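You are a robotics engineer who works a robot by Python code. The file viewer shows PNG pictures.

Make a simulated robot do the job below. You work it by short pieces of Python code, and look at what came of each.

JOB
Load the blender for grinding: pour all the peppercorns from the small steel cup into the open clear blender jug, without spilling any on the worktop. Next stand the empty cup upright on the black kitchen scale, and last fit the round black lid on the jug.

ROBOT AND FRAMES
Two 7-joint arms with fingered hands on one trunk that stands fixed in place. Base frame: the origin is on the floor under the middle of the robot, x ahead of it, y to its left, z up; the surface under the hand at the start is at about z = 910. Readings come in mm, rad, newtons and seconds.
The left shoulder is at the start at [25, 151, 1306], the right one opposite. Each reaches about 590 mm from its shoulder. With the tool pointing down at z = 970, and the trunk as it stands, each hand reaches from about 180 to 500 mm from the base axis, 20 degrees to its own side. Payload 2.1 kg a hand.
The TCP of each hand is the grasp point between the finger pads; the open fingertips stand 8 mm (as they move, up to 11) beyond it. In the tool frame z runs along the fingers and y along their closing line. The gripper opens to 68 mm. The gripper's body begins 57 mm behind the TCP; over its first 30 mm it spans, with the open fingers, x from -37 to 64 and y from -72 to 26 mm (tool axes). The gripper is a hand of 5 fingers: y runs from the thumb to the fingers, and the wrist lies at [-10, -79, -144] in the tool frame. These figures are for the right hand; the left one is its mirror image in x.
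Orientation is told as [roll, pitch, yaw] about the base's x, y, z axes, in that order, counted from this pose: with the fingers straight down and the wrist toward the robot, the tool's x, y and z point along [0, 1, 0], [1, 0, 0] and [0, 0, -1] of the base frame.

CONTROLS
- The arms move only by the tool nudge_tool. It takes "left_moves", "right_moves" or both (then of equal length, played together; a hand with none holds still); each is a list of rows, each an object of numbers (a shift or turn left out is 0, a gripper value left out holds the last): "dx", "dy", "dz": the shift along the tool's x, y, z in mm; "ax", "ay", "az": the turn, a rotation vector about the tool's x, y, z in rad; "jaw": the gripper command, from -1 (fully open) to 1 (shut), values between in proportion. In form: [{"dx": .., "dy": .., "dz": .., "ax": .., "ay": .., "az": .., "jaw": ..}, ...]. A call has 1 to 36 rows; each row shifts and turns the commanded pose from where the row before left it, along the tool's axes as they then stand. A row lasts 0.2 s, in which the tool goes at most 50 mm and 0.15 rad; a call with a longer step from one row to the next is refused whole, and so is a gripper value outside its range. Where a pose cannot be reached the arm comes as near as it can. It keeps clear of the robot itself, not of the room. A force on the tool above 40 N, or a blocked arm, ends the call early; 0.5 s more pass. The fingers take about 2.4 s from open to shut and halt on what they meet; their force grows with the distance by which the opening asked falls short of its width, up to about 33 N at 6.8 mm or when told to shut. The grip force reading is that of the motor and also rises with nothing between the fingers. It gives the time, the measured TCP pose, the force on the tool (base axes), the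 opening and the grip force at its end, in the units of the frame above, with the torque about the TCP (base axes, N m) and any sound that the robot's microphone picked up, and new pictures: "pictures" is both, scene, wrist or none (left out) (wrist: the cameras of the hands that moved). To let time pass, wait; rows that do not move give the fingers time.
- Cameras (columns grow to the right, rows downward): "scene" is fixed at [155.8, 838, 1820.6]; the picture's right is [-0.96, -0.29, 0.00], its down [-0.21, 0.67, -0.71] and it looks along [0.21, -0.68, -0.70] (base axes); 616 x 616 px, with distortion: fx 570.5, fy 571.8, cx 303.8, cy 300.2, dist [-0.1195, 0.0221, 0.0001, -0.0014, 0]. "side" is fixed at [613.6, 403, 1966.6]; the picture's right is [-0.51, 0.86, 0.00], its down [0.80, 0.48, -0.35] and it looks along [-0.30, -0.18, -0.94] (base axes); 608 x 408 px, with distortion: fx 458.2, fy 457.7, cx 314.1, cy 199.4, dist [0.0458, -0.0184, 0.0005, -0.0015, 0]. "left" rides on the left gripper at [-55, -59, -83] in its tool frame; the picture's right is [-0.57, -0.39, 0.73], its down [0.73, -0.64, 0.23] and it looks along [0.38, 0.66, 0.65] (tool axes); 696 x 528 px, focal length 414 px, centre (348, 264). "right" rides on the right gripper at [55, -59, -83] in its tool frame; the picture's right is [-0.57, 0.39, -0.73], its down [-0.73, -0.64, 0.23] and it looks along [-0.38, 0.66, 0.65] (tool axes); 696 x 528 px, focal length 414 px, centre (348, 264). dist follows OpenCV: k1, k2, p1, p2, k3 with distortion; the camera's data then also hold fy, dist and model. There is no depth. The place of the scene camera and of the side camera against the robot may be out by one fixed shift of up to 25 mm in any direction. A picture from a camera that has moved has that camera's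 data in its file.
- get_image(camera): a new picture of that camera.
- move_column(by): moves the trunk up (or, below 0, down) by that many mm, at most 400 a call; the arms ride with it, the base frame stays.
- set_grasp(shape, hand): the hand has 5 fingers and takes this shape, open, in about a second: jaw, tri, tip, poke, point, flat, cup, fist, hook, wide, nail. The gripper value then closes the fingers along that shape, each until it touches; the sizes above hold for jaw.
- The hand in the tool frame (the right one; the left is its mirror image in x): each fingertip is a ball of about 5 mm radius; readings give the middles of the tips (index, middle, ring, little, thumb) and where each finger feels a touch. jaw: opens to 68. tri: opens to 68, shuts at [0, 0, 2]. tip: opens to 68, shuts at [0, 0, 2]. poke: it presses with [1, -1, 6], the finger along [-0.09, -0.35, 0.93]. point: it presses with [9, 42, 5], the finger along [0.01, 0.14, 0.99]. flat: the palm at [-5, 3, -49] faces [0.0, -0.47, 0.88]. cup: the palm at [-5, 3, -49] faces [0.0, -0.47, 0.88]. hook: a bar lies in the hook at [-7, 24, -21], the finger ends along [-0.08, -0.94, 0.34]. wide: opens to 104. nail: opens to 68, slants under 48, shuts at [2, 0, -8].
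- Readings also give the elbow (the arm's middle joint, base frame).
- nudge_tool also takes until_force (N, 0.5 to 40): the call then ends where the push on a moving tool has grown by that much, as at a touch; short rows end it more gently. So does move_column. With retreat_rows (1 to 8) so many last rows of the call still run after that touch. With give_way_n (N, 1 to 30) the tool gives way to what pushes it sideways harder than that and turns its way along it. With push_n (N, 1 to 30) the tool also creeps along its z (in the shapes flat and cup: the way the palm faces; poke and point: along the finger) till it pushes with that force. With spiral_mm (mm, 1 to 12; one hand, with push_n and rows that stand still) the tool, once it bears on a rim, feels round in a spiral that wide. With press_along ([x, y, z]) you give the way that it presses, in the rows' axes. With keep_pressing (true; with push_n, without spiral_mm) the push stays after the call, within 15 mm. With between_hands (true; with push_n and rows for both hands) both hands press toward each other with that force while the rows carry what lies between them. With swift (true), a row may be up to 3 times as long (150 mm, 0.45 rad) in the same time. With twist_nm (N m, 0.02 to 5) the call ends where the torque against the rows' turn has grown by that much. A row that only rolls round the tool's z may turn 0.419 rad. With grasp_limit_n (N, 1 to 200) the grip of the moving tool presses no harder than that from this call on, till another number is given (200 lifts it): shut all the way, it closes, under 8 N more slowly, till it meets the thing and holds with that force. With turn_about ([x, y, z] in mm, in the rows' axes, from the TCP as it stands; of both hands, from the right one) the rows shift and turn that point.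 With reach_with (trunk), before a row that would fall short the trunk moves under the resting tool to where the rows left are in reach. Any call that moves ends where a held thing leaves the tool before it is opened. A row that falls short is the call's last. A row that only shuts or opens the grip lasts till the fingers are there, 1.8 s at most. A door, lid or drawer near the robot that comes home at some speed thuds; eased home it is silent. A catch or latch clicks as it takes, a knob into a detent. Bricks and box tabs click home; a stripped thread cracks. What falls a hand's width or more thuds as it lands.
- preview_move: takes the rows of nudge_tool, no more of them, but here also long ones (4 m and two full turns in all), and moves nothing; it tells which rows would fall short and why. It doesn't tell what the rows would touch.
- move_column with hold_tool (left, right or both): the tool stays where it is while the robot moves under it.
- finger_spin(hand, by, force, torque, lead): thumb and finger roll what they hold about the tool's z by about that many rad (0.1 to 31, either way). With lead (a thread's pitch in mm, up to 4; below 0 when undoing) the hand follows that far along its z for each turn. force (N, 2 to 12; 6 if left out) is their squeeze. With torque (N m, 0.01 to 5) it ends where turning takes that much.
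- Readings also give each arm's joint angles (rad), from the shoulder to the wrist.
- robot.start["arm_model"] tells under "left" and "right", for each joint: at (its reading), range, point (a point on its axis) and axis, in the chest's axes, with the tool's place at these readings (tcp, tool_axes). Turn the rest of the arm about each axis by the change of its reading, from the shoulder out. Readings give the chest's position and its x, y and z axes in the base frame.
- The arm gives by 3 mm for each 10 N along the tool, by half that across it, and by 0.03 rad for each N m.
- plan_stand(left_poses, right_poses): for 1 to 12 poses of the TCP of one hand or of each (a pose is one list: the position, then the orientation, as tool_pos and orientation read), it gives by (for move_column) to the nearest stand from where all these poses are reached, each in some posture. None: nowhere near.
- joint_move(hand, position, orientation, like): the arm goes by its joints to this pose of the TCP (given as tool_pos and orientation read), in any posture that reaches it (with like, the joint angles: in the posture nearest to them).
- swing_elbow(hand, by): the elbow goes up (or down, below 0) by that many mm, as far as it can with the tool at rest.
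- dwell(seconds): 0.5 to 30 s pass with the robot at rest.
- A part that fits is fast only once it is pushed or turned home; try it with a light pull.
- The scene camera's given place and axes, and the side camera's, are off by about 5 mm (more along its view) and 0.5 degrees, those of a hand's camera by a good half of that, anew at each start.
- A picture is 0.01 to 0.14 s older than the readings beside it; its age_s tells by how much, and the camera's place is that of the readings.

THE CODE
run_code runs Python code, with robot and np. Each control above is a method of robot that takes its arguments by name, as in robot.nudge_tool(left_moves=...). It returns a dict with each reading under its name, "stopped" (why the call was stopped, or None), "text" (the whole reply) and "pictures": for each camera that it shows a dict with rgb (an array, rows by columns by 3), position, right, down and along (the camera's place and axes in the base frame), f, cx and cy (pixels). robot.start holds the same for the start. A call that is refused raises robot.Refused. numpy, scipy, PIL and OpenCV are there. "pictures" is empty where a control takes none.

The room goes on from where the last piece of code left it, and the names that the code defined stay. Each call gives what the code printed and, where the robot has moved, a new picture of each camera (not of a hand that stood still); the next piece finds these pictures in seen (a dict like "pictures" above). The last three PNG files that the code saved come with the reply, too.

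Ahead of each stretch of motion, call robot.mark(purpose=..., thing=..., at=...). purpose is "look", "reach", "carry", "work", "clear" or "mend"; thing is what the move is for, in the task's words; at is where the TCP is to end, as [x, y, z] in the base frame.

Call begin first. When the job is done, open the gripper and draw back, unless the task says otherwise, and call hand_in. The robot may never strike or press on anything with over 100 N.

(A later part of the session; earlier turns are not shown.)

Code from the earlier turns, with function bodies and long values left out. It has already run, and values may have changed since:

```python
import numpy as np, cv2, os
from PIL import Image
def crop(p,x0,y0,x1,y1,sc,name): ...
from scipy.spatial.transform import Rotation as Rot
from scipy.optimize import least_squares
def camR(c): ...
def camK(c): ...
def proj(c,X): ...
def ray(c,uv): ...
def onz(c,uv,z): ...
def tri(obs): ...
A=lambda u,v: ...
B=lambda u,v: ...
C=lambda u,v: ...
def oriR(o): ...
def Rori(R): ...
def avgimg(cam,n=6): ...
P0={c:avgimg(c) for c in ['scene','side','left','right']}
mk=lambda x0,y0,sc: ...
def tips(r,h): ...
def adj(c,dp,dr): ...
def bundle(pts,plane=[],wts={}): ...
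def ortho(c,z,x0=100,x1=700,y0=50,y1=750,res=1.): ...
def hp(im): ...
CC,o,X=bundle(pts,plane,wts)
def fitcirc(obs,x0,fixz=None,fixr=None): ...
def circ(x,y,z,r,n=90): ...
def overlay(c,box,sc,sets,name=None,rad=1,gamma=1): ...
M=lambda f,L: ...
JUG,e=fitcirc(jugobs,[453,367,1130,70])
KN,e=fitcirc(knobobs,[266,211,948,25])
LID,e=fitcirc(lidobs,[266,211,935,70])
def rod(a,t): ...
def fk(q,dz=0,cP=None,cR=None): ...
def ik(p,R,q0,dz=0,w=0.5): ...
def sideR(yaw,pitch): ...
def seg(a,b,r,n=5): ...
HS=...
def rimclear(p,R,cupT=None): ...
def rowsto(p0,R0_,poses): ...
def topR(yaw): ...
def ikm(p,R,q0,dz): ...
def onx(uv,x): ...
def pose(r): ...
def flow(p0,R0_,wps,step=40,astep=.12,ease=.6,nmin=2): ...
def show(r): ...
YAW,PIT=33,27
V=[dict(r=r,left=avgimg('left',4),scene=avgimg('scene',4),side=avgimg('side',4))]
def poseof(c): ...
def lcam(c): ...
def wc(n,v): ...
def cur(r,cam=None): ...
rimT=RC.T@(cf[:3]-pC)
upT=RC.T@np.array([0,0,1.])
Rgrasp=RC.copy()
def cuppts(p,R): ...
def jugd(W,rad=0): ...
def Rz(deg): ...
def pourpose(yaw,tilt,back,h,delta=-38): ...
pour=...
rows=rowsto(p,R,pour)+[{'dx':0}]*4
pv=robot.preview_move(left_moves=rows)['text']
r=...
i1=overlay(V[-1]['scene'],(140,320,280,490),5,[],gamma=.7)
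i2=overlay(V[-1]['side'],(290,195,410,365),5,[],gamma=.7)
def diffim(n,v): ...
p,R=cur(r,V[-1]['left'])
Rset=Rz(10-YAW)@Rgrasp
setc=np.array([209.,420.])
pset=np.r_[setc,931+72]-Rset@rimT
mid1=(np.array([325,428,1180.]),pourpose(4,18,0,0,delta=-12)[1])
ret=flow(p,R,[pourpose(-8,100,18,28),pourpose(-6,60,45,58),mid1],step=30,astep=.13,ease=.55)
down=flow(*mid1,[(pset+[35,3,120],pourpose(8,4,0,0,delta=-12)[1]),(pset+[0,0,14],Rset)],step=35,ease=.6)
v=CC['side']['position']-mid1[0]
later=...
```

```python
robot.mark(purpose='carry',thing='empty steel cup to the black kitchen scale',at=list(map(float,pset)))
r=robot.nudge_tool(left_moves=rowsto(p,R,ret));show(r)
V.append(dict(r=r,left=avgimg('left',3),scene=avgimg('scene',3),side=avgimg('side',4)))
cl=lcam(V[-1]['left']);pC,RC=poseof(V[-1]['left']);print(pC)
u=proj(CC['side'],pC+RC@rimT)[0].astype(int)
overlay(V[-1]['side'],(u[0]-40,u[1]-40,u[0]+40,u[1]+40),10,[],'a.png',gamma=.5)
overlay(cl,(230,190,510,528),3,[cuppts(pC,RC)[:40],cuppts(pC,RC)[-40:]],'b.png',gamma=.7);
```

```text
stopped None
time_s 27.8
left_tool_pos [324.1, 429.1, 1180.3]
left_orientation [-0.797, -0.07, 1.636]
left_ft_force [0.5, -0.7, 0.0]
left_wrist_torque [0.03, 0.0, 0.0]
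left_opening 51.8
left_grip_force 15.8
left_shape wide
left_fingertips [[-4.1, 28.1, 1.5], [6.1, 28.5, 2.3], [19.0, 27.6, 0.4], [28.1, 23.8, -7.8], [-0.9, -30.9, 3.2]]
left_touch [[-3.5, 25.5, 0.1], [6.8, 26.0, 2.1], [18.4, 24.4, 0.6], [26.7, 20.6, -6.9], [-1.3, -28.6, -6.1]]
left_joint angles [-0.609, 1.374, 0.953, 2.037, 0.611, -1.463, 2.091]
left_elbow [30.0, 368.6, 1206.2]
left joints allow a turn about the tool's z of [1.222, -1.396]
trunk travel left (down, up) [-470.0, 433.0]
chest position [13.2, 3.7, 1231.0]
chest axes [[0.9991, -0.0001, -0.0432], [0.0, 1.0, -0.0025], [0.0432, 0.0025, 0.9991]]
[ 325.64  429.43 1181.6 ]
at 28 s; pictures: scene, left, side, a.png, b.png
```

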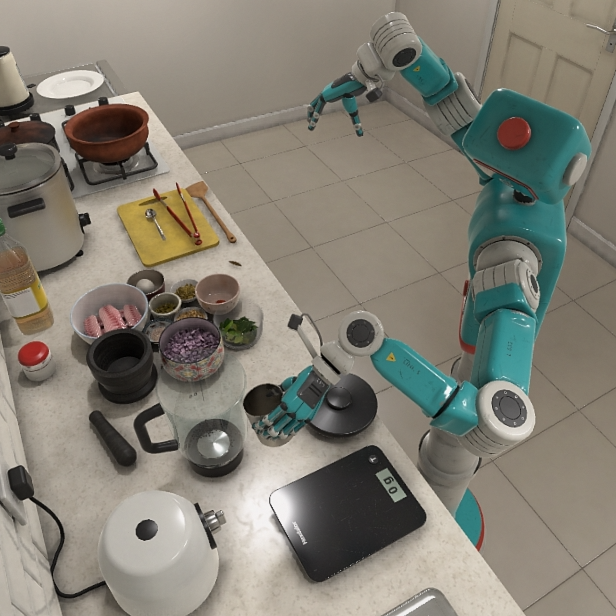

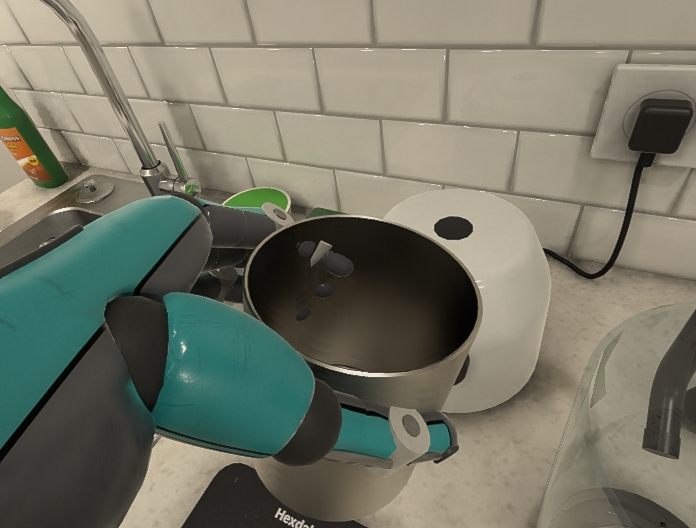

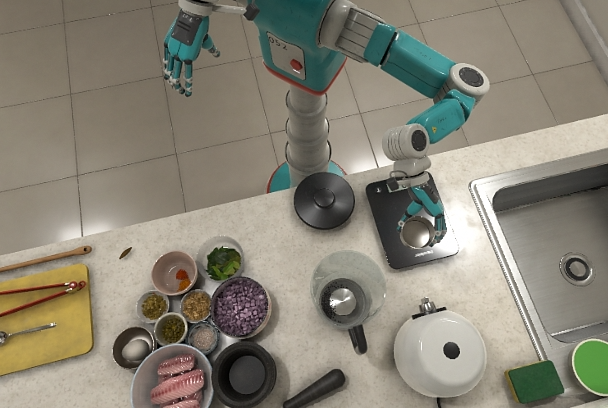

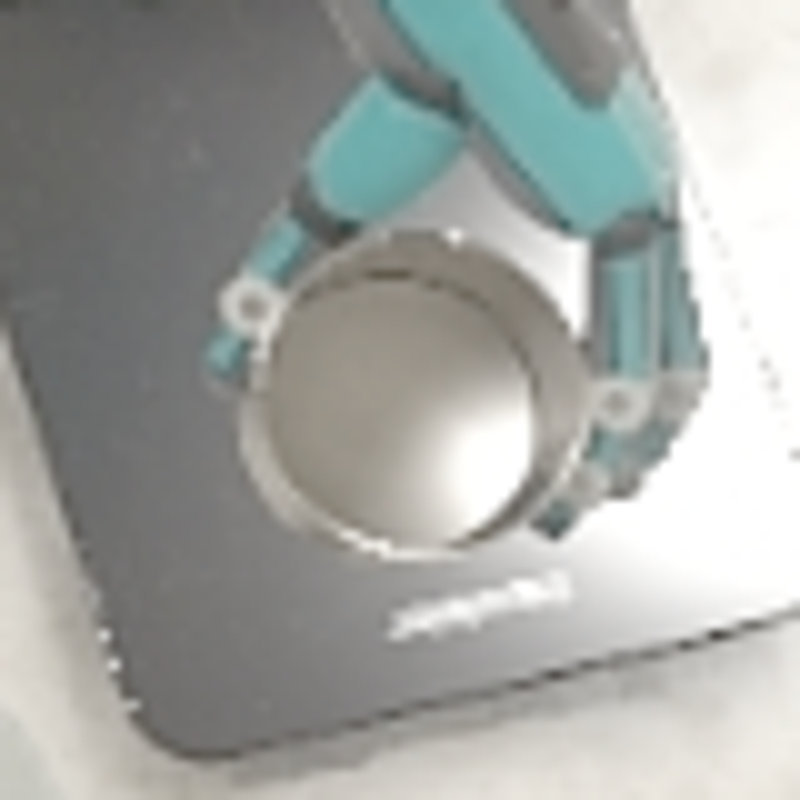

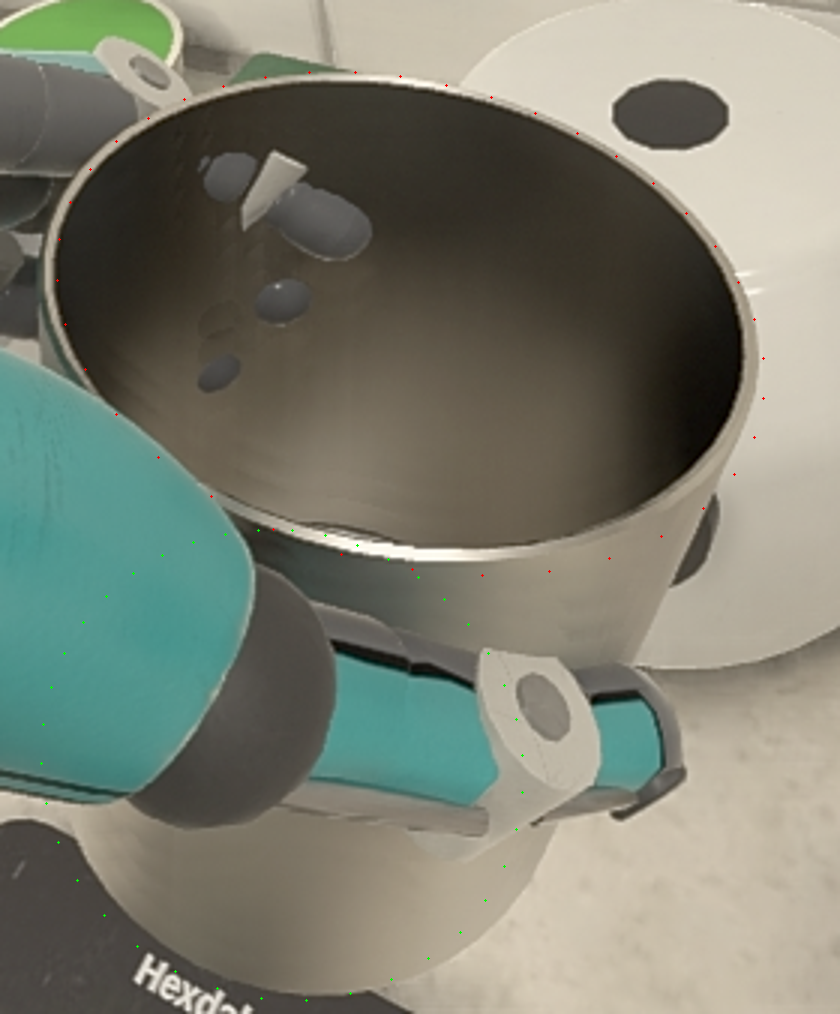

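```python
f4=mk(230,190,3)
def fitcup(v,rim,bot):
    c=lcam(v['left']);pC,RC=poseof(v['left'])
    def res(x):
        up=RC@(Rot.from_rotvec(x[3:]).as_matrix()@upT);cen=pC+RC@x[:3];out=[]
        for Lp,h,rad in [(rim,0,27.4),(bot,70,27.2)]:
            for uv in Lp:
                d=ray(c,uv);q=cen-h*up;Y=c['position']+d*((q-c['position'])@up)/(d@up);out.append(np.linalg.norm(Y-q)-rad)
        return out+[x[3:]@upT]
    o_=least_squares(res,np.r_[rimT,0,0,0]);return o_.x,np.std(o_.fun)
xa,ea=fitcup(V[2],M(f4,[(330,75),(55,255),(767,365),(470,569),(300,537),(620,158),(160,112),(700,505),(95,395)]),M(f4,[(310,996),(150,940),(70,840),(450,950),(525,855)]))
xb,eb=fitcup(V[-1],M(f4,[(340,76),(44,270),(759,355),(460,561),(300,535),(620,160),(160,110),(690,495),(85,400)]),M(f4,[(320,994),(170,950),(90,865),(460,950),(545,850)]))
print(xa,ea,xb,eb,np.degrees(xb[3:]-xa[3:]))
dR=Rot.from_rotvec(xb[3:]-xa[3:]).as_matrix();rimT2=rimT+xb[:3]-xa[:3]
Rset=Rz(10-YAW)@Rgrasp@dR.T;pset=np.r_[setc,931+71.5]-Rset@rimT2;print(pset)
p,R=cur(r,V[-1]['left'])
down=flow(p,R,[(pset+[35,3,120],pourpose(8,4,0,0,delta=-12)[1]@dR.T),(pset+[0,0,10],Rset)],step=35,ease=.7)
rows=rowsto(p,R,down);pv=robot.preview_move(left_moves=rows+rowsto(*down[-1],[(pset-[0,0,6],Rset)]))['text'];print(pv)
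if pv.startswith('every'):
    r=robot.nudge_tool(left_moves=rows);print(r['left_tool_pos'],r['stopped'],r['left_elbow'])
    if not r['stopped']:
        r=robot.nudge_tool(left_moves=rowsto(pset,Rset,[(pset-[0,0,2*k],Rset) for k in range(1,9)]),until_force=2.5);show(r)
```

```text
[-18.26  -0.74 -13.6    0.01  -0.02  -0.01] 0.15195795925132558 [-17.81  -0.01 -14.09   0.02  -0.04  -0.03] 0.33245588586920277 [ 0.49 -1.46 -0.98]
[212.34 420.94 980.6 ]
every row is in reach
left fingertips at the last pose, as now bent (base frame): [[208.0, 448.0, 977.0], [204.0, 449.0, 967.0], [196.0, 447.0, 958.0], [185.0, 441.0, 954.0], [218.0, 390.0, 973.0]]
[210.3, 420.6, 990.5] None [-91.6, 233.9, 1070.4]
stopped stopped in row 8 (left hand): the force on the tool changed by as much as was asked; the commanded pose now lies on the row's line, as far along as the tool got
time_s 33.1
left_tool_pos [211.0, 421.3, 976.5]
left_orientation [-1.065, -0.02, 1.744]
left_ft_force [0.4, -0.3, -0.4]
left_wrist_torque [0.03, 0.01, 0.01]
left_opening 50.1
left_grip_force 15.3
left_shape wide
left_fingertips [[-4.0, 27.0, 2.0], [6.1, 28.5, 2.3], [19.0, 27.6, 0.4], [28.2, 23.8, -8.3], [-1.9, -30.5, 1.7]]
left_touch [[-3.8, 25.8, 0.1], [7.0, 25.1, 1.7], [18.6, 24.9, 0.7], [27.3, 21.0, -5.6], [-1.0, -27.6, -3.6]]
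left_joint angles [-0.653, 0.284, 0.639, 2.035, -0.297, -0.606, 2.22]
left_elbow [-88.4, 226.9, 1062.4]
left joints allow a turn about the tool's z of [5.411, -2.443]
trunk travel left (down, up) [-471.0, 433.0]
chest position [11.1, 2.3, 1231.5]
chest axes [[0.9991, -0.0001, -0.0423], [0.0, 1.0, -0.0018], [0.0423, 0.0018, 0.9991]]
stopped in row 8 (left hand) the force on the tool changed by as much as was asked; the commanded pose now lies on the row's line, as far along as the tool got
at 33 s; pictures: scene, left, side
```

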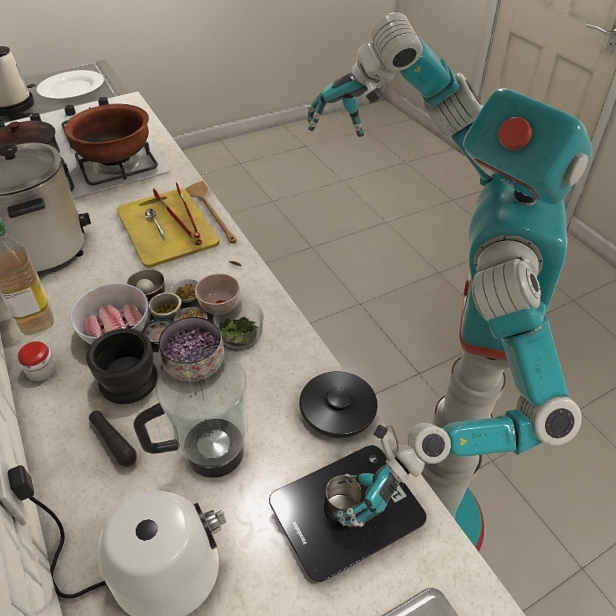

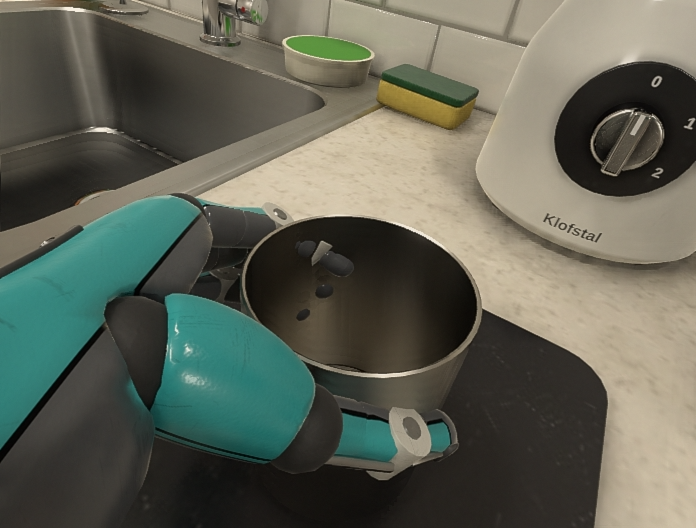

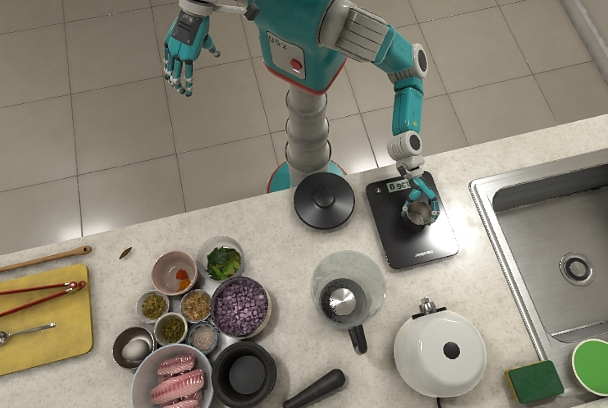

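```python
V.append(dict(r=r,left=avgimg('left',3),scene=avgimg('scene',3),side=avgimg('side',4)))
p,R=cur(r,V[-1]['left']);print(p)
cupnow=p+R@rimT2;print(cupnow)
i1=overlay(wc('side',V[-1]),(360,160,470,270),6,[circ(*cupnow,27.4,30)]);i2=overlay(wc('scene',V[-1]),(310,440,420,550),6,[circ(*cupnow,27.4,30),circ(*(cupnow-[0,0,71]),27.4,30)],gamma=.6)
Image.fromarray(np.hstack([i1[::-1,::-1],i2])).save('a.png')
HO=np.array(seg([0,-49,-4],[0,-31,-35],8)+seg([0,-31,-35],[0,-24,-65],14,3)+seg([-4,49,-4],[-5,19,-50],7)+seg([7,50,-3],[5,20,-50],7)+seg([18,49,-6],[18,18,-50],7)+seg([28,46,-19],[30,12,-54],7)+[tuple(x) for x in HS[28:]])
def cupd(W,rad):
    rr=np.linalg.norm(W[:,:2]-cupnow[:2],axis=1);return np.hypot(np.maximum(rr-27.5,0),np.maximum(W[:,2]-cupnow[2],0))-rad
LY=-25;lidpre=np.array([266,211.4,1000.])
wp=[(p-25*R[:,2]+[0,0,10],R),(p-40*R[:,2]+[0,0,55],sideR(6,35)),(np.array([225,335,1060.]),sideR(-10,62)),(np.array([262,235,1035.]),topR(LY+3)),(lidpre,topR(LY))]
tolid=flow(p,R,wp,step=30,astep=.13,ease=.7)
for pp,RR in tolid:
    W=pp+HO[:,:3]@RR.T;d=cupd(W,HO[:,3]);print(pp.round(),round(d.min()),d.argmin(),round(jugd(W,HO[:,3]).min()))
print(robot.preview_move(left_moves=rowsto(p,R,tolid+later[4:]))['text'])
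```

```text
[211.31 421.24 976.68]
[208.12 420.41 998.61]
[204. 420. 982.] 5 5 165
[192. 418. 994.] 16 1 177
[ 183.  416. 1018.] 28 0 186
[ 177.  415. 1047.] 46 18 194
[ 181.  407. 1054.] 48 18 193
[ 192.  389. 1057.] 45 18 186
[ 205.  369. 1059.] 47 18 172
[ 218.  348. 1060.] 50 18 152
[ 227.  330. 1060.] 53 18 136
[ 232.  319. 1060.] 58 18 126
[ 235.  311. 1059.] 64 18 117
[ 238.  305. 1059.] 71 18 110
[ 241.  300. 1058.] 78 23 104
[ 243.  295. 1058.] 85 23 100
[ 245.  291. 1057.] 91 23 97
[ 246.  287. 1056.] 99 23 96
[ 248.  283. 1054.] 107 23 95
[ 249.  279. 1053.] 115 23 94
[ 251.  274. 1051.] 124 23 93
[ 253.  269. 1049.] 127 0 92
[ 255.  263. 1047.] 126 0 93
[ 257.  255. 1043.] 127 0 96
[ 260.  242. 1038.] 133 0 103
[ 264.  225. 1022.] 143 0 114
[ 265.  216. 1007.] 150 0 120
[ 266.  211. 1000.] 153 0 123
left hand would fall short: row 7, 8, 9, 10, 11, 12, 13, 14, 15, 16 (row 7: joint 4 at its end (1 is at the shoulder); short by 17.0 mm and 0.087 rad; another posture of the arm reaches the last pose; with reach_with the robot looks for a place from which the rows are in reach)
left fingertips at the last pose, as now bent (base frame): [[477.0, 372.0, 1128.0], [475.0, 383.0, 1127.0], [470.0, 394.0, 1130.0], [463.0, 401.0, 1138.0], [423.0, 354.0, 1128.0]]
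at 33 s; pictures: scene, side, a.png
```

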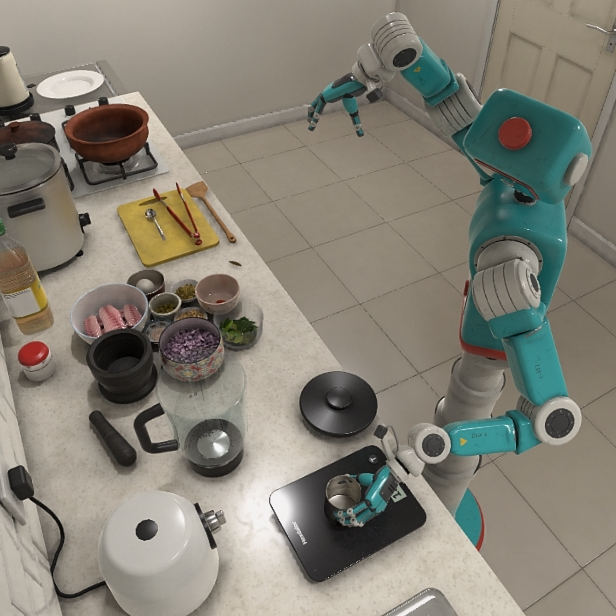

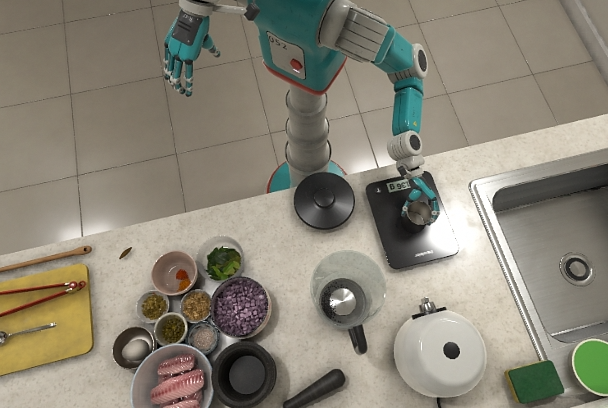

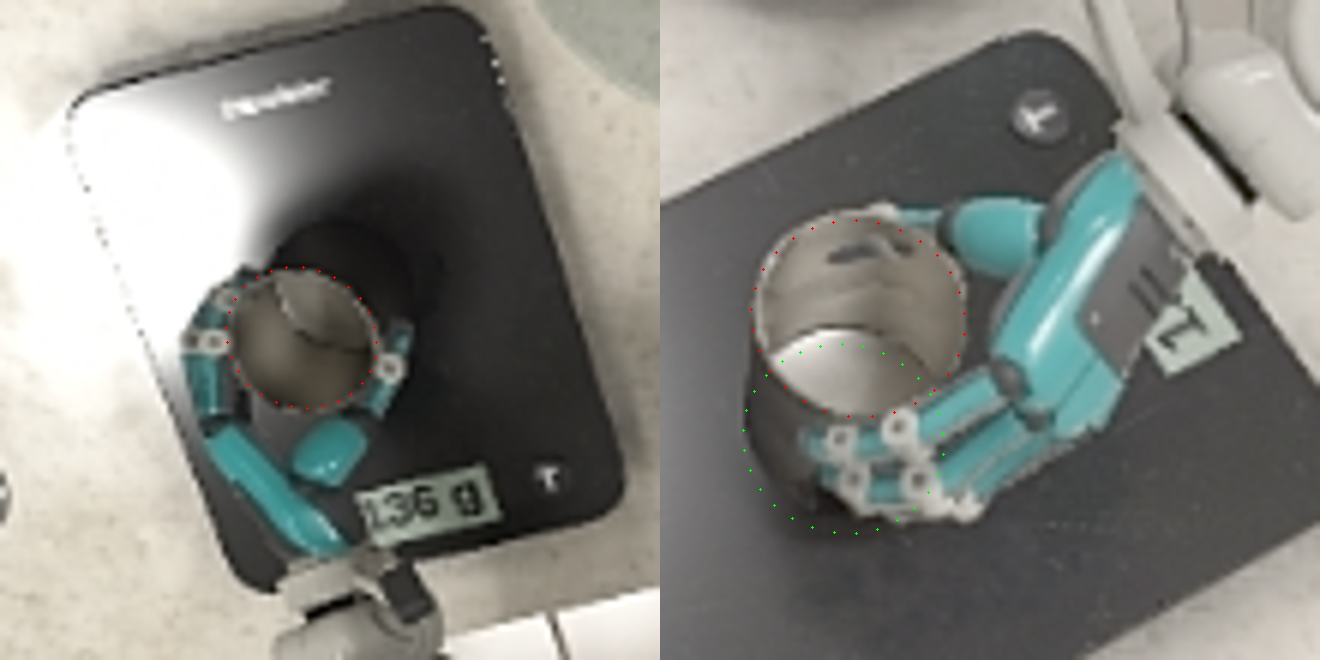

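```python
wp=[(p-20*R[:,2]+[0,0,12],R),(p-26*R[:,2]+[0,0,55],sideR(4,33)),(np.array([248,350,1050.]),sideR(-22,52)),(np.array([272,250,1025.]),Rot.from_matrix([sideR(-22,52),topR(LY)]).mean([.2,.8]).as_matrix()),(lidpre,topR(LY))]
tolid=flow(p,R,wp,step=30,astep=.13,ease=.7)
dd=[]
for pp,RR in tolid:
    W=pp+HO[:,:3]@RR.T;d=cupd(W,HO[:,3]);dd.append((round(d.min()),round(jugd(W,HO[:,3]).min()),round((W[:,2]-HO[:,3]).min())))
print(dd)
pv=robot.preview_move(left_moves=rowsto(p,R,tolid+later[4:]))['text'];print(pv)
if pv.startswith('every') and min(d[0] for d in dd[1:])>10 and min(d[1] for d in dd)>30:
    robot.mark(purpose='clear',thing='empty steel cup on the scale',at=list(map(float,tolid[3][0])))
    r=robot.nudge_tool(left_moves=[{'jaw':-.7}]);print(r['left_opening'],r['stopped'],r.get('left_touch'))
    if r['left_opening']>78:
        robot.mark(purpose='reach',thing='round black lid',at=[266,211.4,945])
        rows=rowsto(p,R,tolid);rows[10]['jaw']=-.38
        r=robot.nudge_tool(left_moves=rows);show(r)
```

```text
[(5, 165, 961), (15, 175, 975), (26, 180, 1002), (39, 186, 1025), (34, 180, 1030), (34, 162, 1033), (36, 136, 1035), (40, 114, 1036), (45, 102, 1037), (52, 92, 1038), (60, 84, 1039), (70, 78, 1040), (80, 74, 1037), (89, 73, 1035), (98, 72, 1032), (106, 72, 1029), (113, 73, 1026), (119, 75, 1023), (123, 79, 1020), (129, 88, 1017), (140, 103, 1008), (149, 116, 1000), (153, 123, 996)]
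every row is in reach
left fingertips at the last pose, as now bent (base frame): [[477.0, 372.0, 1128.0], [475.0, 383.0, 1127.0], [470.0, 394.0, 1130.0], [463.0, 401.0, 1138.0], [423.0, 354.0, 1128.0]]
87.7 None None
stopped None
time_s 39.5
left_tool_pos [266.4, 209.6, 999.6]
left_orientation [0.007, 0.0, -0.435]
left_ft_force [0.4, -0.1, -0.4]
left_wrist_torque [0.01, -0.06, -0.02]
left_opening 69.5
left_grip_force 0.1
left_shape wide
left_fingertips [[-3.2, 40.4, 1.3], [7.1, 40.6, 1.8], [17.9, 41.0, -1.3], [28.6, 40.8, -14.0], [-0.5, -41.0, 0.0]]
left_joint angles [-0.806, 1.55, 0.38, 2.337, 0.85, -0.675, 0.599]
left_elbow [45.4, 372.4, 1215.7]
left joints allow a turn about the tool's z of [3.491, -1.92]
trunk travel left (down, up) [-471.0, 433.0]
chest position [13.8, 2.5, 1231.0]
chest axes [[0.999, -0.0001, -0.0436], [0.0, 1.0, -0.0021], [0.0436, 0.0021, 0.999]]
at 40 s; pictures: scene, left, side
```

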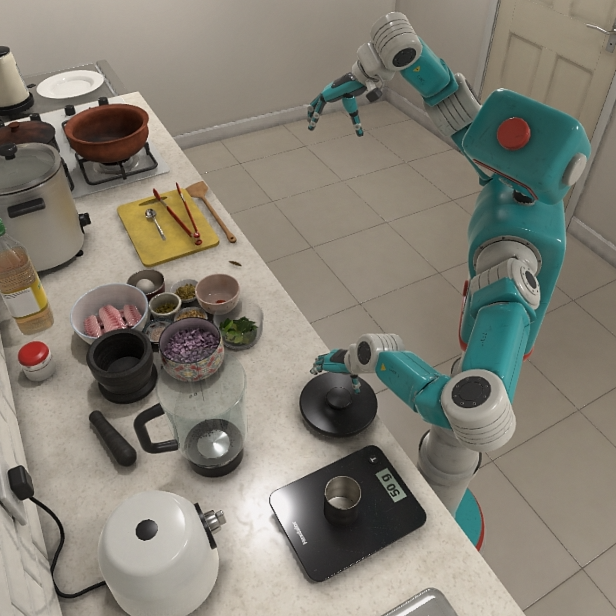

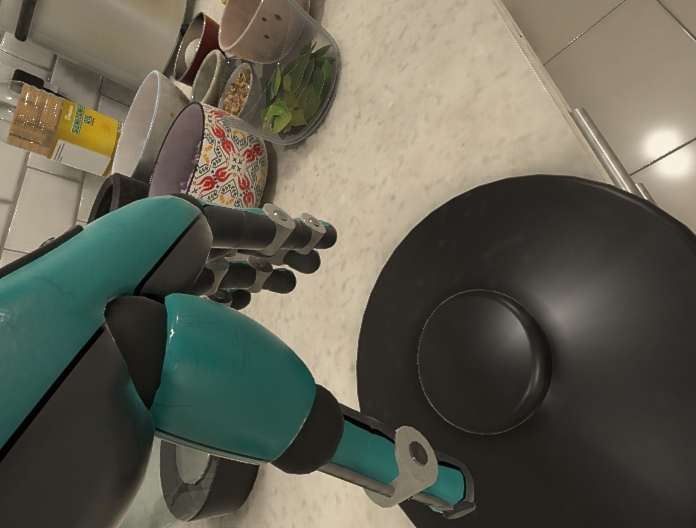

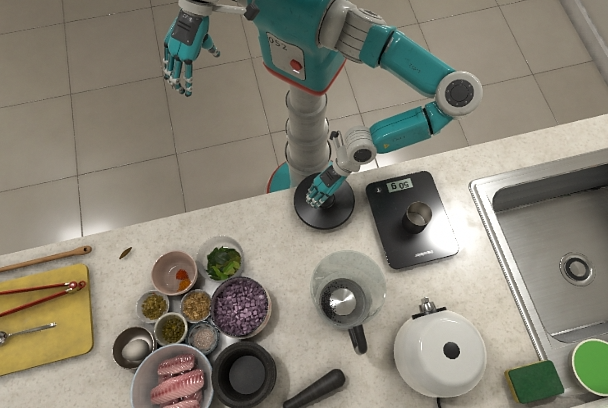

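```python
V.append(dict(r=r,left=avgimg('left',8),scene=avgimg('scene',4),side=avgimg('side',4)));iL=len(V)-1
cl=lcam(V[-1]['left']);print(poseof(V[-1]['left'])[0],iL)
overlay(cl,(340,160,696,528),3,[circ(*KN),circ(*LID,200)],'a.png',gamma=.55)
overlay(cl,(400,270,580,450),6,[],'b.png',gamma=.45);
```

```text
[268.82 208.6  999.84] 7
at 40 s; pictures: a.png, b.png
```

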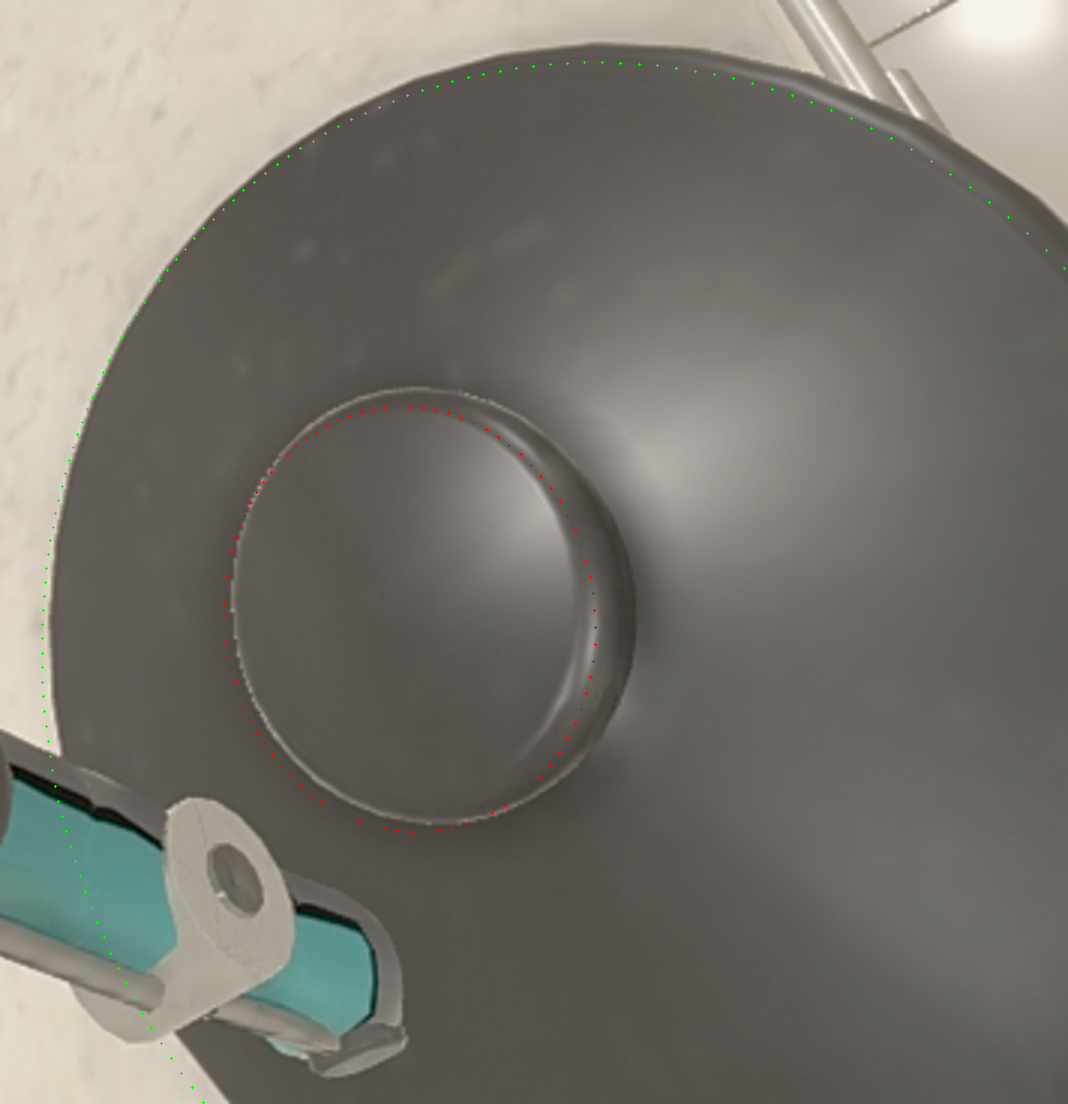

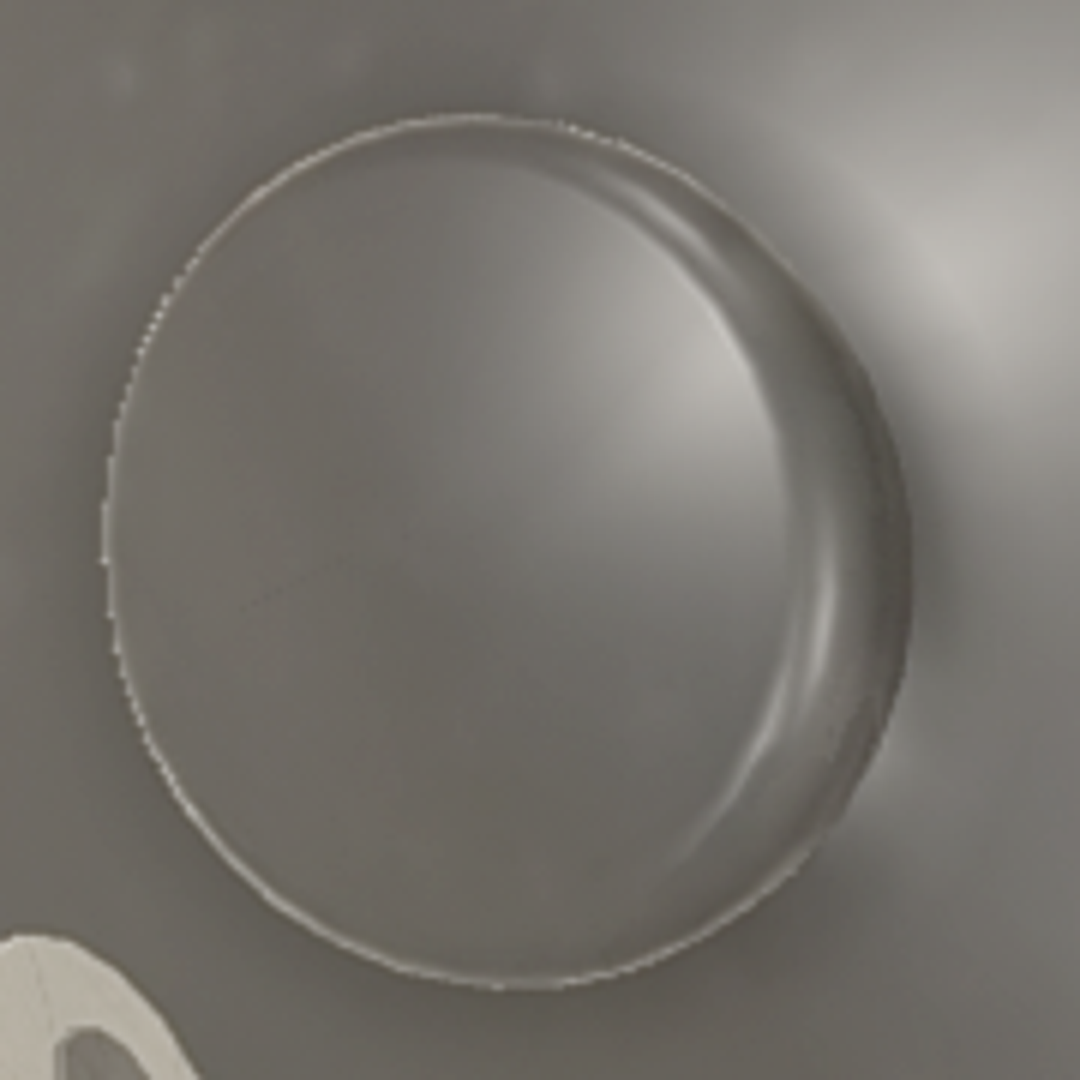

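```python
f5=mk(400,270,6);f6=mk(340,160,3)
ktop=M(f5,[(107,530),(150,330),(270,190),(400,125),(140,720),(270,895),(400,968),(828,590),(700,240),(790,760)])
kbot=M(f5,[(912,560),(872,390),(835,822),(902,680),(810,300),(880,750)])
lrim=M(f6,[(50,620),(70,480),(130,328),(270,163),(420,77),(600,43),(60,745),(215,1085),(900,105),(1050,215)])
k2,e=fitcirc([(cl,ktop)],KN,fixz=948);print(k2,e)
l2,e=fitcirc([(cl,lrim)],LID,fixr=72.8);print(l2,e)
for z in [935,937,939,941]: print(z,[round(float(np.linalg.norm(onz(cl,u,z)[:2]-k2[:2])),1) for u in kbot])
pC,RC=poseof(V[iL]['left']);print((np.r_[k2[:2],948]-pC),l2[:3]-pC)
def fkr(r):
    a=fk(r['left_joint angles'],cP=np.array(r['chest position']),cR=np.array(r['chest axes']).T);return a[0]
for v in V: print(np.array(v['r']['left_tool_pos']),poseof(v['left'])[0]-v['r']['left_tool_pos'],fkr(v['r'])-v['r']['left_tool_pos'])
i1=overlay(wc('scene',V[iL]),(300,335,380,415),8,[tips(r,'left')],rad=2)
i2=overlay(wc('side',V[iL]),(290,155,370,235),8,[tips(r,'left')],rad=2)
Image.fromarray(np.hstack([i1,i2])).save('a.png')
```

```text
[266.43 209.68 948.34  23.61] 0.3551142625590099
[266.04 209.34 932.96  71.62] 0.22102791306919664
935 [22.3, 22.5, 22.6, 22.4, 22.6, 22.5]
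937 [23.1, 23.2, 23.2, 23.1, 23.0, 23.3]
939 [23.8, 23.9, 23.8, 23.9, 23.5, 24.0]
941 [24.6, 24.5, 24.4, 24.7, 24.1, 24.7]
[ -2.4    1.07 -51.84] [ -2.78   0.74 -66.88]
[ 249.1  345.1 1362.5] [ 2.4  -0.45  1.09] [-3.42 -3.76  2.67]
[300.4 460.9 986.8] [ 2.12 -0.19 -0.26] [-3.05 -2.66  0.91]
[349.3 492.6 959.1] [-0.05 -0.42  0.69] [-3.96 -3.31  0.63]
[ 417.5  409.  1178. ] [-0.07 -2.59  1.44] [-3.36 -3.63  2.29]
[ 441.8  377.9 1173.6] [ 2.81  1.84 -0.75] [-2.89 -2.27  0.92]
[ 324.1  429.1 1180.3] [1.54 0.33 1.3 ] [-3.25 -3.13  1.44]
[211.  421.3 976.5] [ 0.45 -0.08  0.25] [-4.04 -2.69  1.12]
[266.4 209.6 999.6] [ 2.42 -1.    0.24] [-1.32 -2.1   1.12]
at 40 s; pictures: a.png
```

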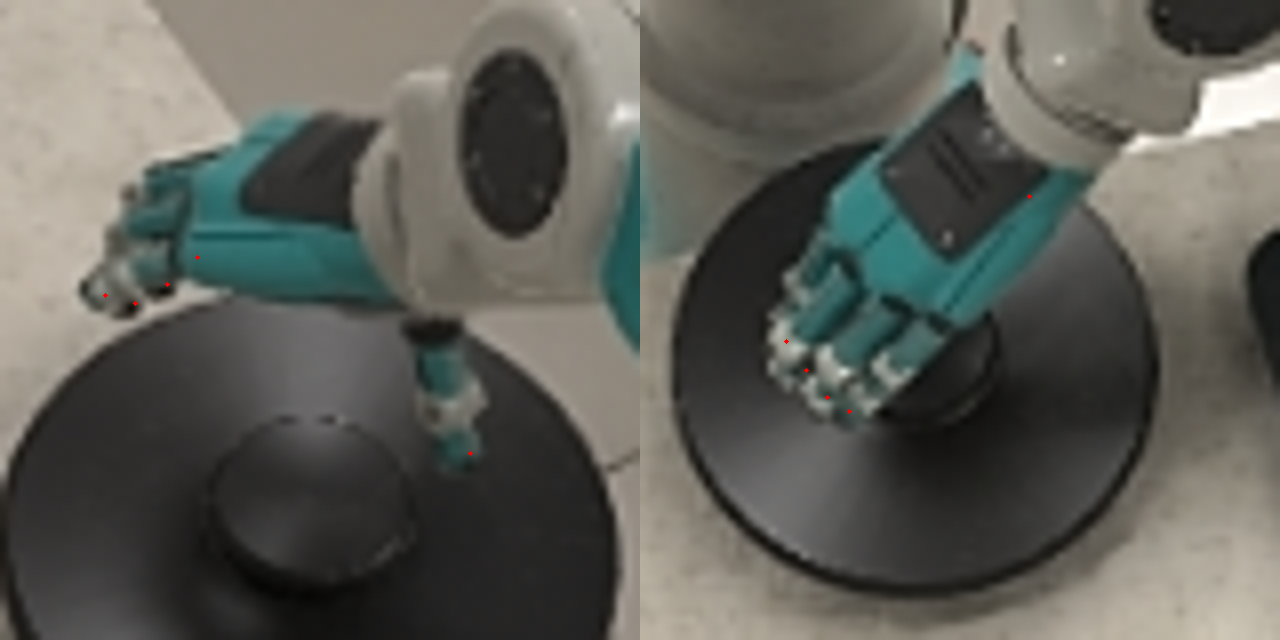

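```python
_,R=cur(r,V[iL]['left']);p=np.array([268.3,209.8,1000.]);Rl=topR(LY)
pk=np.array([265.3,209.1,954.])
rows=rowsto(p,R,flow(p,R,[(pk,Rl)],step=20));rows[0]['jaw']=-.19
r=robot.nudge_tool(left_moves=rows);print(r['left_tool_pos'],r['stopped'],r['left_opening'],r.get('left_touch'),r['left_ft_force'])
if not r['stopped'] and not r.get('left_touch'):
    r=robot.nudge_tool(left_moves=[{'dz':2}]*7,until_force=2);show(r)
V.append(dict(r=r,left=avgimg('left',4),scene=avgimg('scene',2),side=avgimg('side',2)))
print(poseof(V[-1]['left'])[0])
overlay(V[-1]['left'],(230,190,510,500),3.5,[],'a.png',gamma=.55);
```

```text
[261.3, 208.8, 952.1] None 63.1 None [-0.2, -0.5, 0.4]
stopped stopped in row 7 (left hand): the force on the tool changed by as much as was asked; the commanded pose now lies on the row's line, as far along as the tool got
time_s 42.7
left_tool_pos [263.6, 209.2, 943.1]
left_orientation [-0.001, -0.005, -0.43]
left_ft_force [0.5, 0.2, 0.5]
left_wrist_torque [-0.01, -0.01, 0.0]
left_opening 63.4
left_grip_force 0.0
left_shape wide
left_fingertips [[-4.1, 36.2, 3.0], [7.8, 35.7, 3.6], [18.3, 36.1, 0.6], [27.7, 35.7, -11.4], [-0.5, -37.2, 2.3]]
left_touch [None, [6.1, 37.3, 7.8], None, None, None]
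left_joint angles [-1.155, 1.854, 0.33, 2.189, 0.086, -0.436, 1.428]
left_elbow [101.4, 359.7, 1233.9]
left joints allow a turn about the tool's z of [1.396, -0.698]
trunk travel left (down, up) [-471.0, 433.0]
chest position [12.4, 3.0, 1232.2]
chest axes [[0.9991, -0.0001, -0.0435], [0.0, 1.0, -0.0021], [0.0435, 0.0021, 0.9991]]
stopped in row 7 (left hand) the force on the tool changed by as much as was asked; the commanded pose now lies on the row's line, as far along as the tool got
[264.03 209.58 943.71]
at 43 s; pictures: scene, left, side, a.png
```

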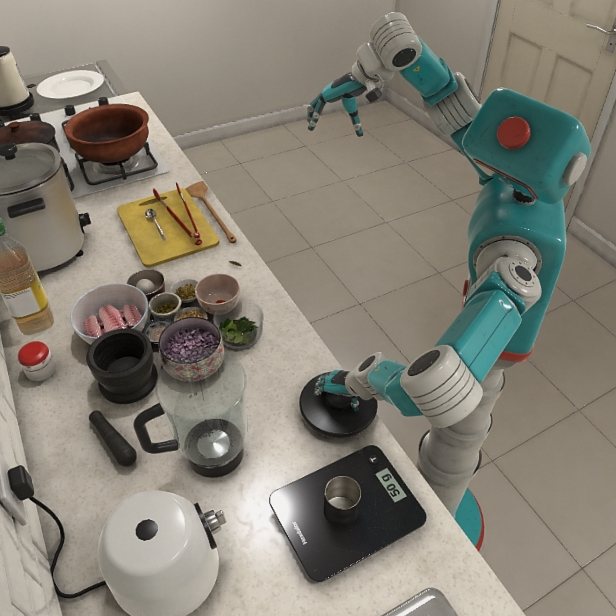

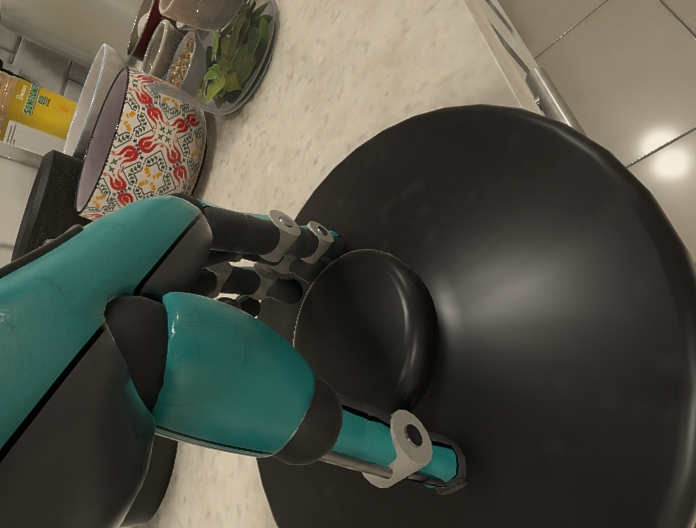

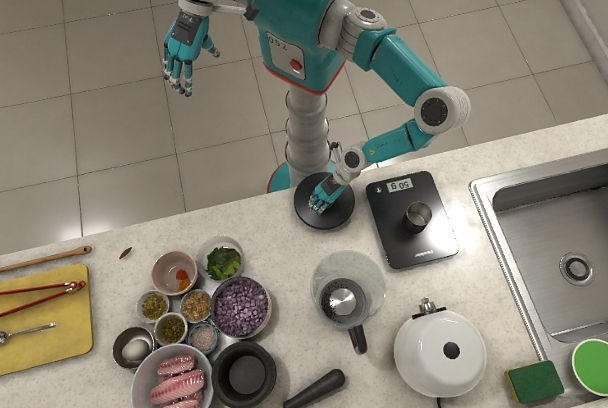

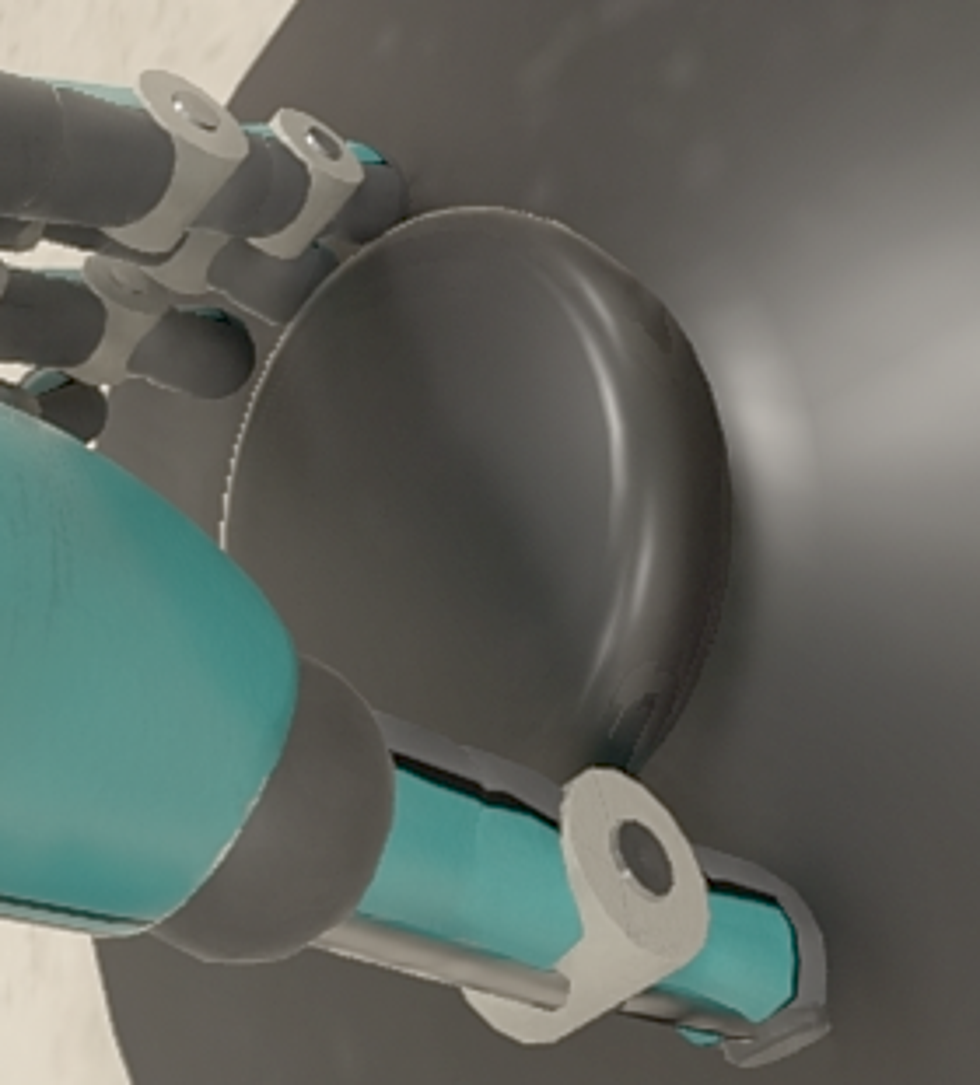

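```python
iK=len(V)-1
r=robot.nudge_tool(left_moves=[{'jaw':1}],grasp_limit_n=22);show(r)
V.append(dict(r=r,left=avgimg('left',4),scene=avgimg('scene',2),side=avgimg('side',2)));iG=len(V)-1
from scipy.ndimage import map_coordinates
def edgepts(c,cen,rad,up=np.array([0,0,1.]),n=120,w=6,thr=25,sign=1):
    g=cv2.GaussianBlur(cv2.cvtColor(c['rgb'],cv2.COLOR_RGB2GRAY).astype(np.float32),(0,0),.7)
    e1=np.cross(up,[0,1,0]);e1/=np.linalg.norm(e1);e2=np.cross(up,e1);out=[]
    for t in np.linspace(0,2*np.pi,n,endpoint=False):
        d=np.cos(t)*e1+np.sin(t)*e2;S=cen+np.outer(rad+np.linspace(-w,w,81),d);uv=proj(c,S)
        if uv.min()<2 or uv[:,0].max()>g.shape[1]-3 or uv[:,1].max()>g.shape[0]-3: continue
        pr=map_coordinates(g,[uv[:,1],uv[:,0]],order=1)*sign
        lo,hi=pr[:15].mean(),pr[-15:].mean()
        if hi-lo<thr: continue
        gr=np.convolve(np.gradient(pr),np.ones(5),'same');k=gr[8:-8].argmax()+8
        out.append(uv[k])
    return np.array(out)
def fitdisc(obs,cen,rad,free=True):
    def res(x):
        up=Rot.from_rotvec([x[3],x[4],0]).as_matrix()[:,2];out=[]
        for c,D in rays:
            Y=c['position']+D*(((x[:3]-c['position'])@up)/(D@up))[:,None];out+=list(np.linalg.norm(Y-x[:3],axis=1)-rad)
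        return np.r_[out,x[3:]*(0.1 if free else 1e4)]
    rays=[(c,np.array([ray(c,u) for u in L_])) for c,L_ in obs]
    o_=least_squares(res,np.r_[cen,0,0],loss='cauchy',f_scale=.3,x_scale=[1,1,1,.01,.01]);return o_.x,np.median(abs(o_.fun))
for i in [iL,iK,iG]:
    cl=lcam(V[i]['left']);pC,RC=poseof(V[i]['left'])
    E=edgepts(cl,np.array([266,210.5,932.5]),72.8)
    for fr in [False,True]:
        x,e=fitdisc([(cl,E)],[266,210.5,932.5],72.8,fr);print(i,len(E),x[:3],np.degrees(x[3:]),round(e,2),'tool',(x[:3]-pC)@RC)
im=overlay(cl,(230,80,696,528),2.3,[circ(*x[:3],72.8)],None,gamma=.6)
for u in E: cv2.circle(im,(int((u[0]+.5-230)*2.3),int((u[1]+.5-80)*2.3)),2,(0,255,0),1)
Image.fromarray(im).save('a.png')
```

```text
stopped None
time_s 44.2
left_tool_pos [263.1, 209.5, 943.2]
left_orientation [-0.001, -0.003, -0.43]
left_ft_force [0.2, 0.1, -0.1]
left_mean force [0.07, 0.03, 0.18]
left_wrist_torque [0.01, 0.06, 0.02]
left_opening 38.5
left_grip_force 21.9
left_shape wide
left_fingertips [[-4.1, 27.3, 2.9], [7.0, 28.6, 1.6], [18.3, 24.1, 0.4], [28.2, 23.7, -8.5], [-0.9, -26.0, 1.5]]
left_touch [[-4.2, 26.3, 3.4], [6.8, 25.7, 2.8], [16.3, 21.1, 0.2], None, [-0.6, -23.9, 2.0]]
left_joint angles [-1.152, 1.852, 0.326, 2.189, 0.089, -0.436, 1.424]
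left_elbow [101.0, 359.1, 1235.4]
left joints allow a turn about the tool's z of [1.396, -0.698]
trunk travel left (down, up) [-471.0, 433.0]
chest position [12.3, 3.1, 1232.2]
chest axes [[0.9991, -0.0001, -0.0434], [0.0, 1.0, -0.0021], [0.0434, 0.0021, 0.9991]]
7 57 [266.29 209.54 933.06] [ 0. -0.] 0.09 tool [-0.56 -2.64 66.78]
7 57 [266.29 209.3  932.6 ] [ 0.23 -0.43] 0.09 tool [-0.78 -2.55 67.24]
8 45 [265.92 211.06 933.4 ] [-0. -0.] 0.17 tool [ 2.16  1.06 10.31]
8 45 [264.95 211.23 933.21] [-0.14 -0.85] 0.07 tool [ 1.91  0.11 10.5 ]
9 52 [263.88 211.45 934.54] [-0. -0.] 0.11 tool [ 1.51 -0.48  9.32]
9 52 [263.82 211.24 933.48] [-0.37 -0.8 ] 0.09 tool [ 1.3  -0.45 10.38]
at 44 s; pictures: scene, left, side, a.png
```

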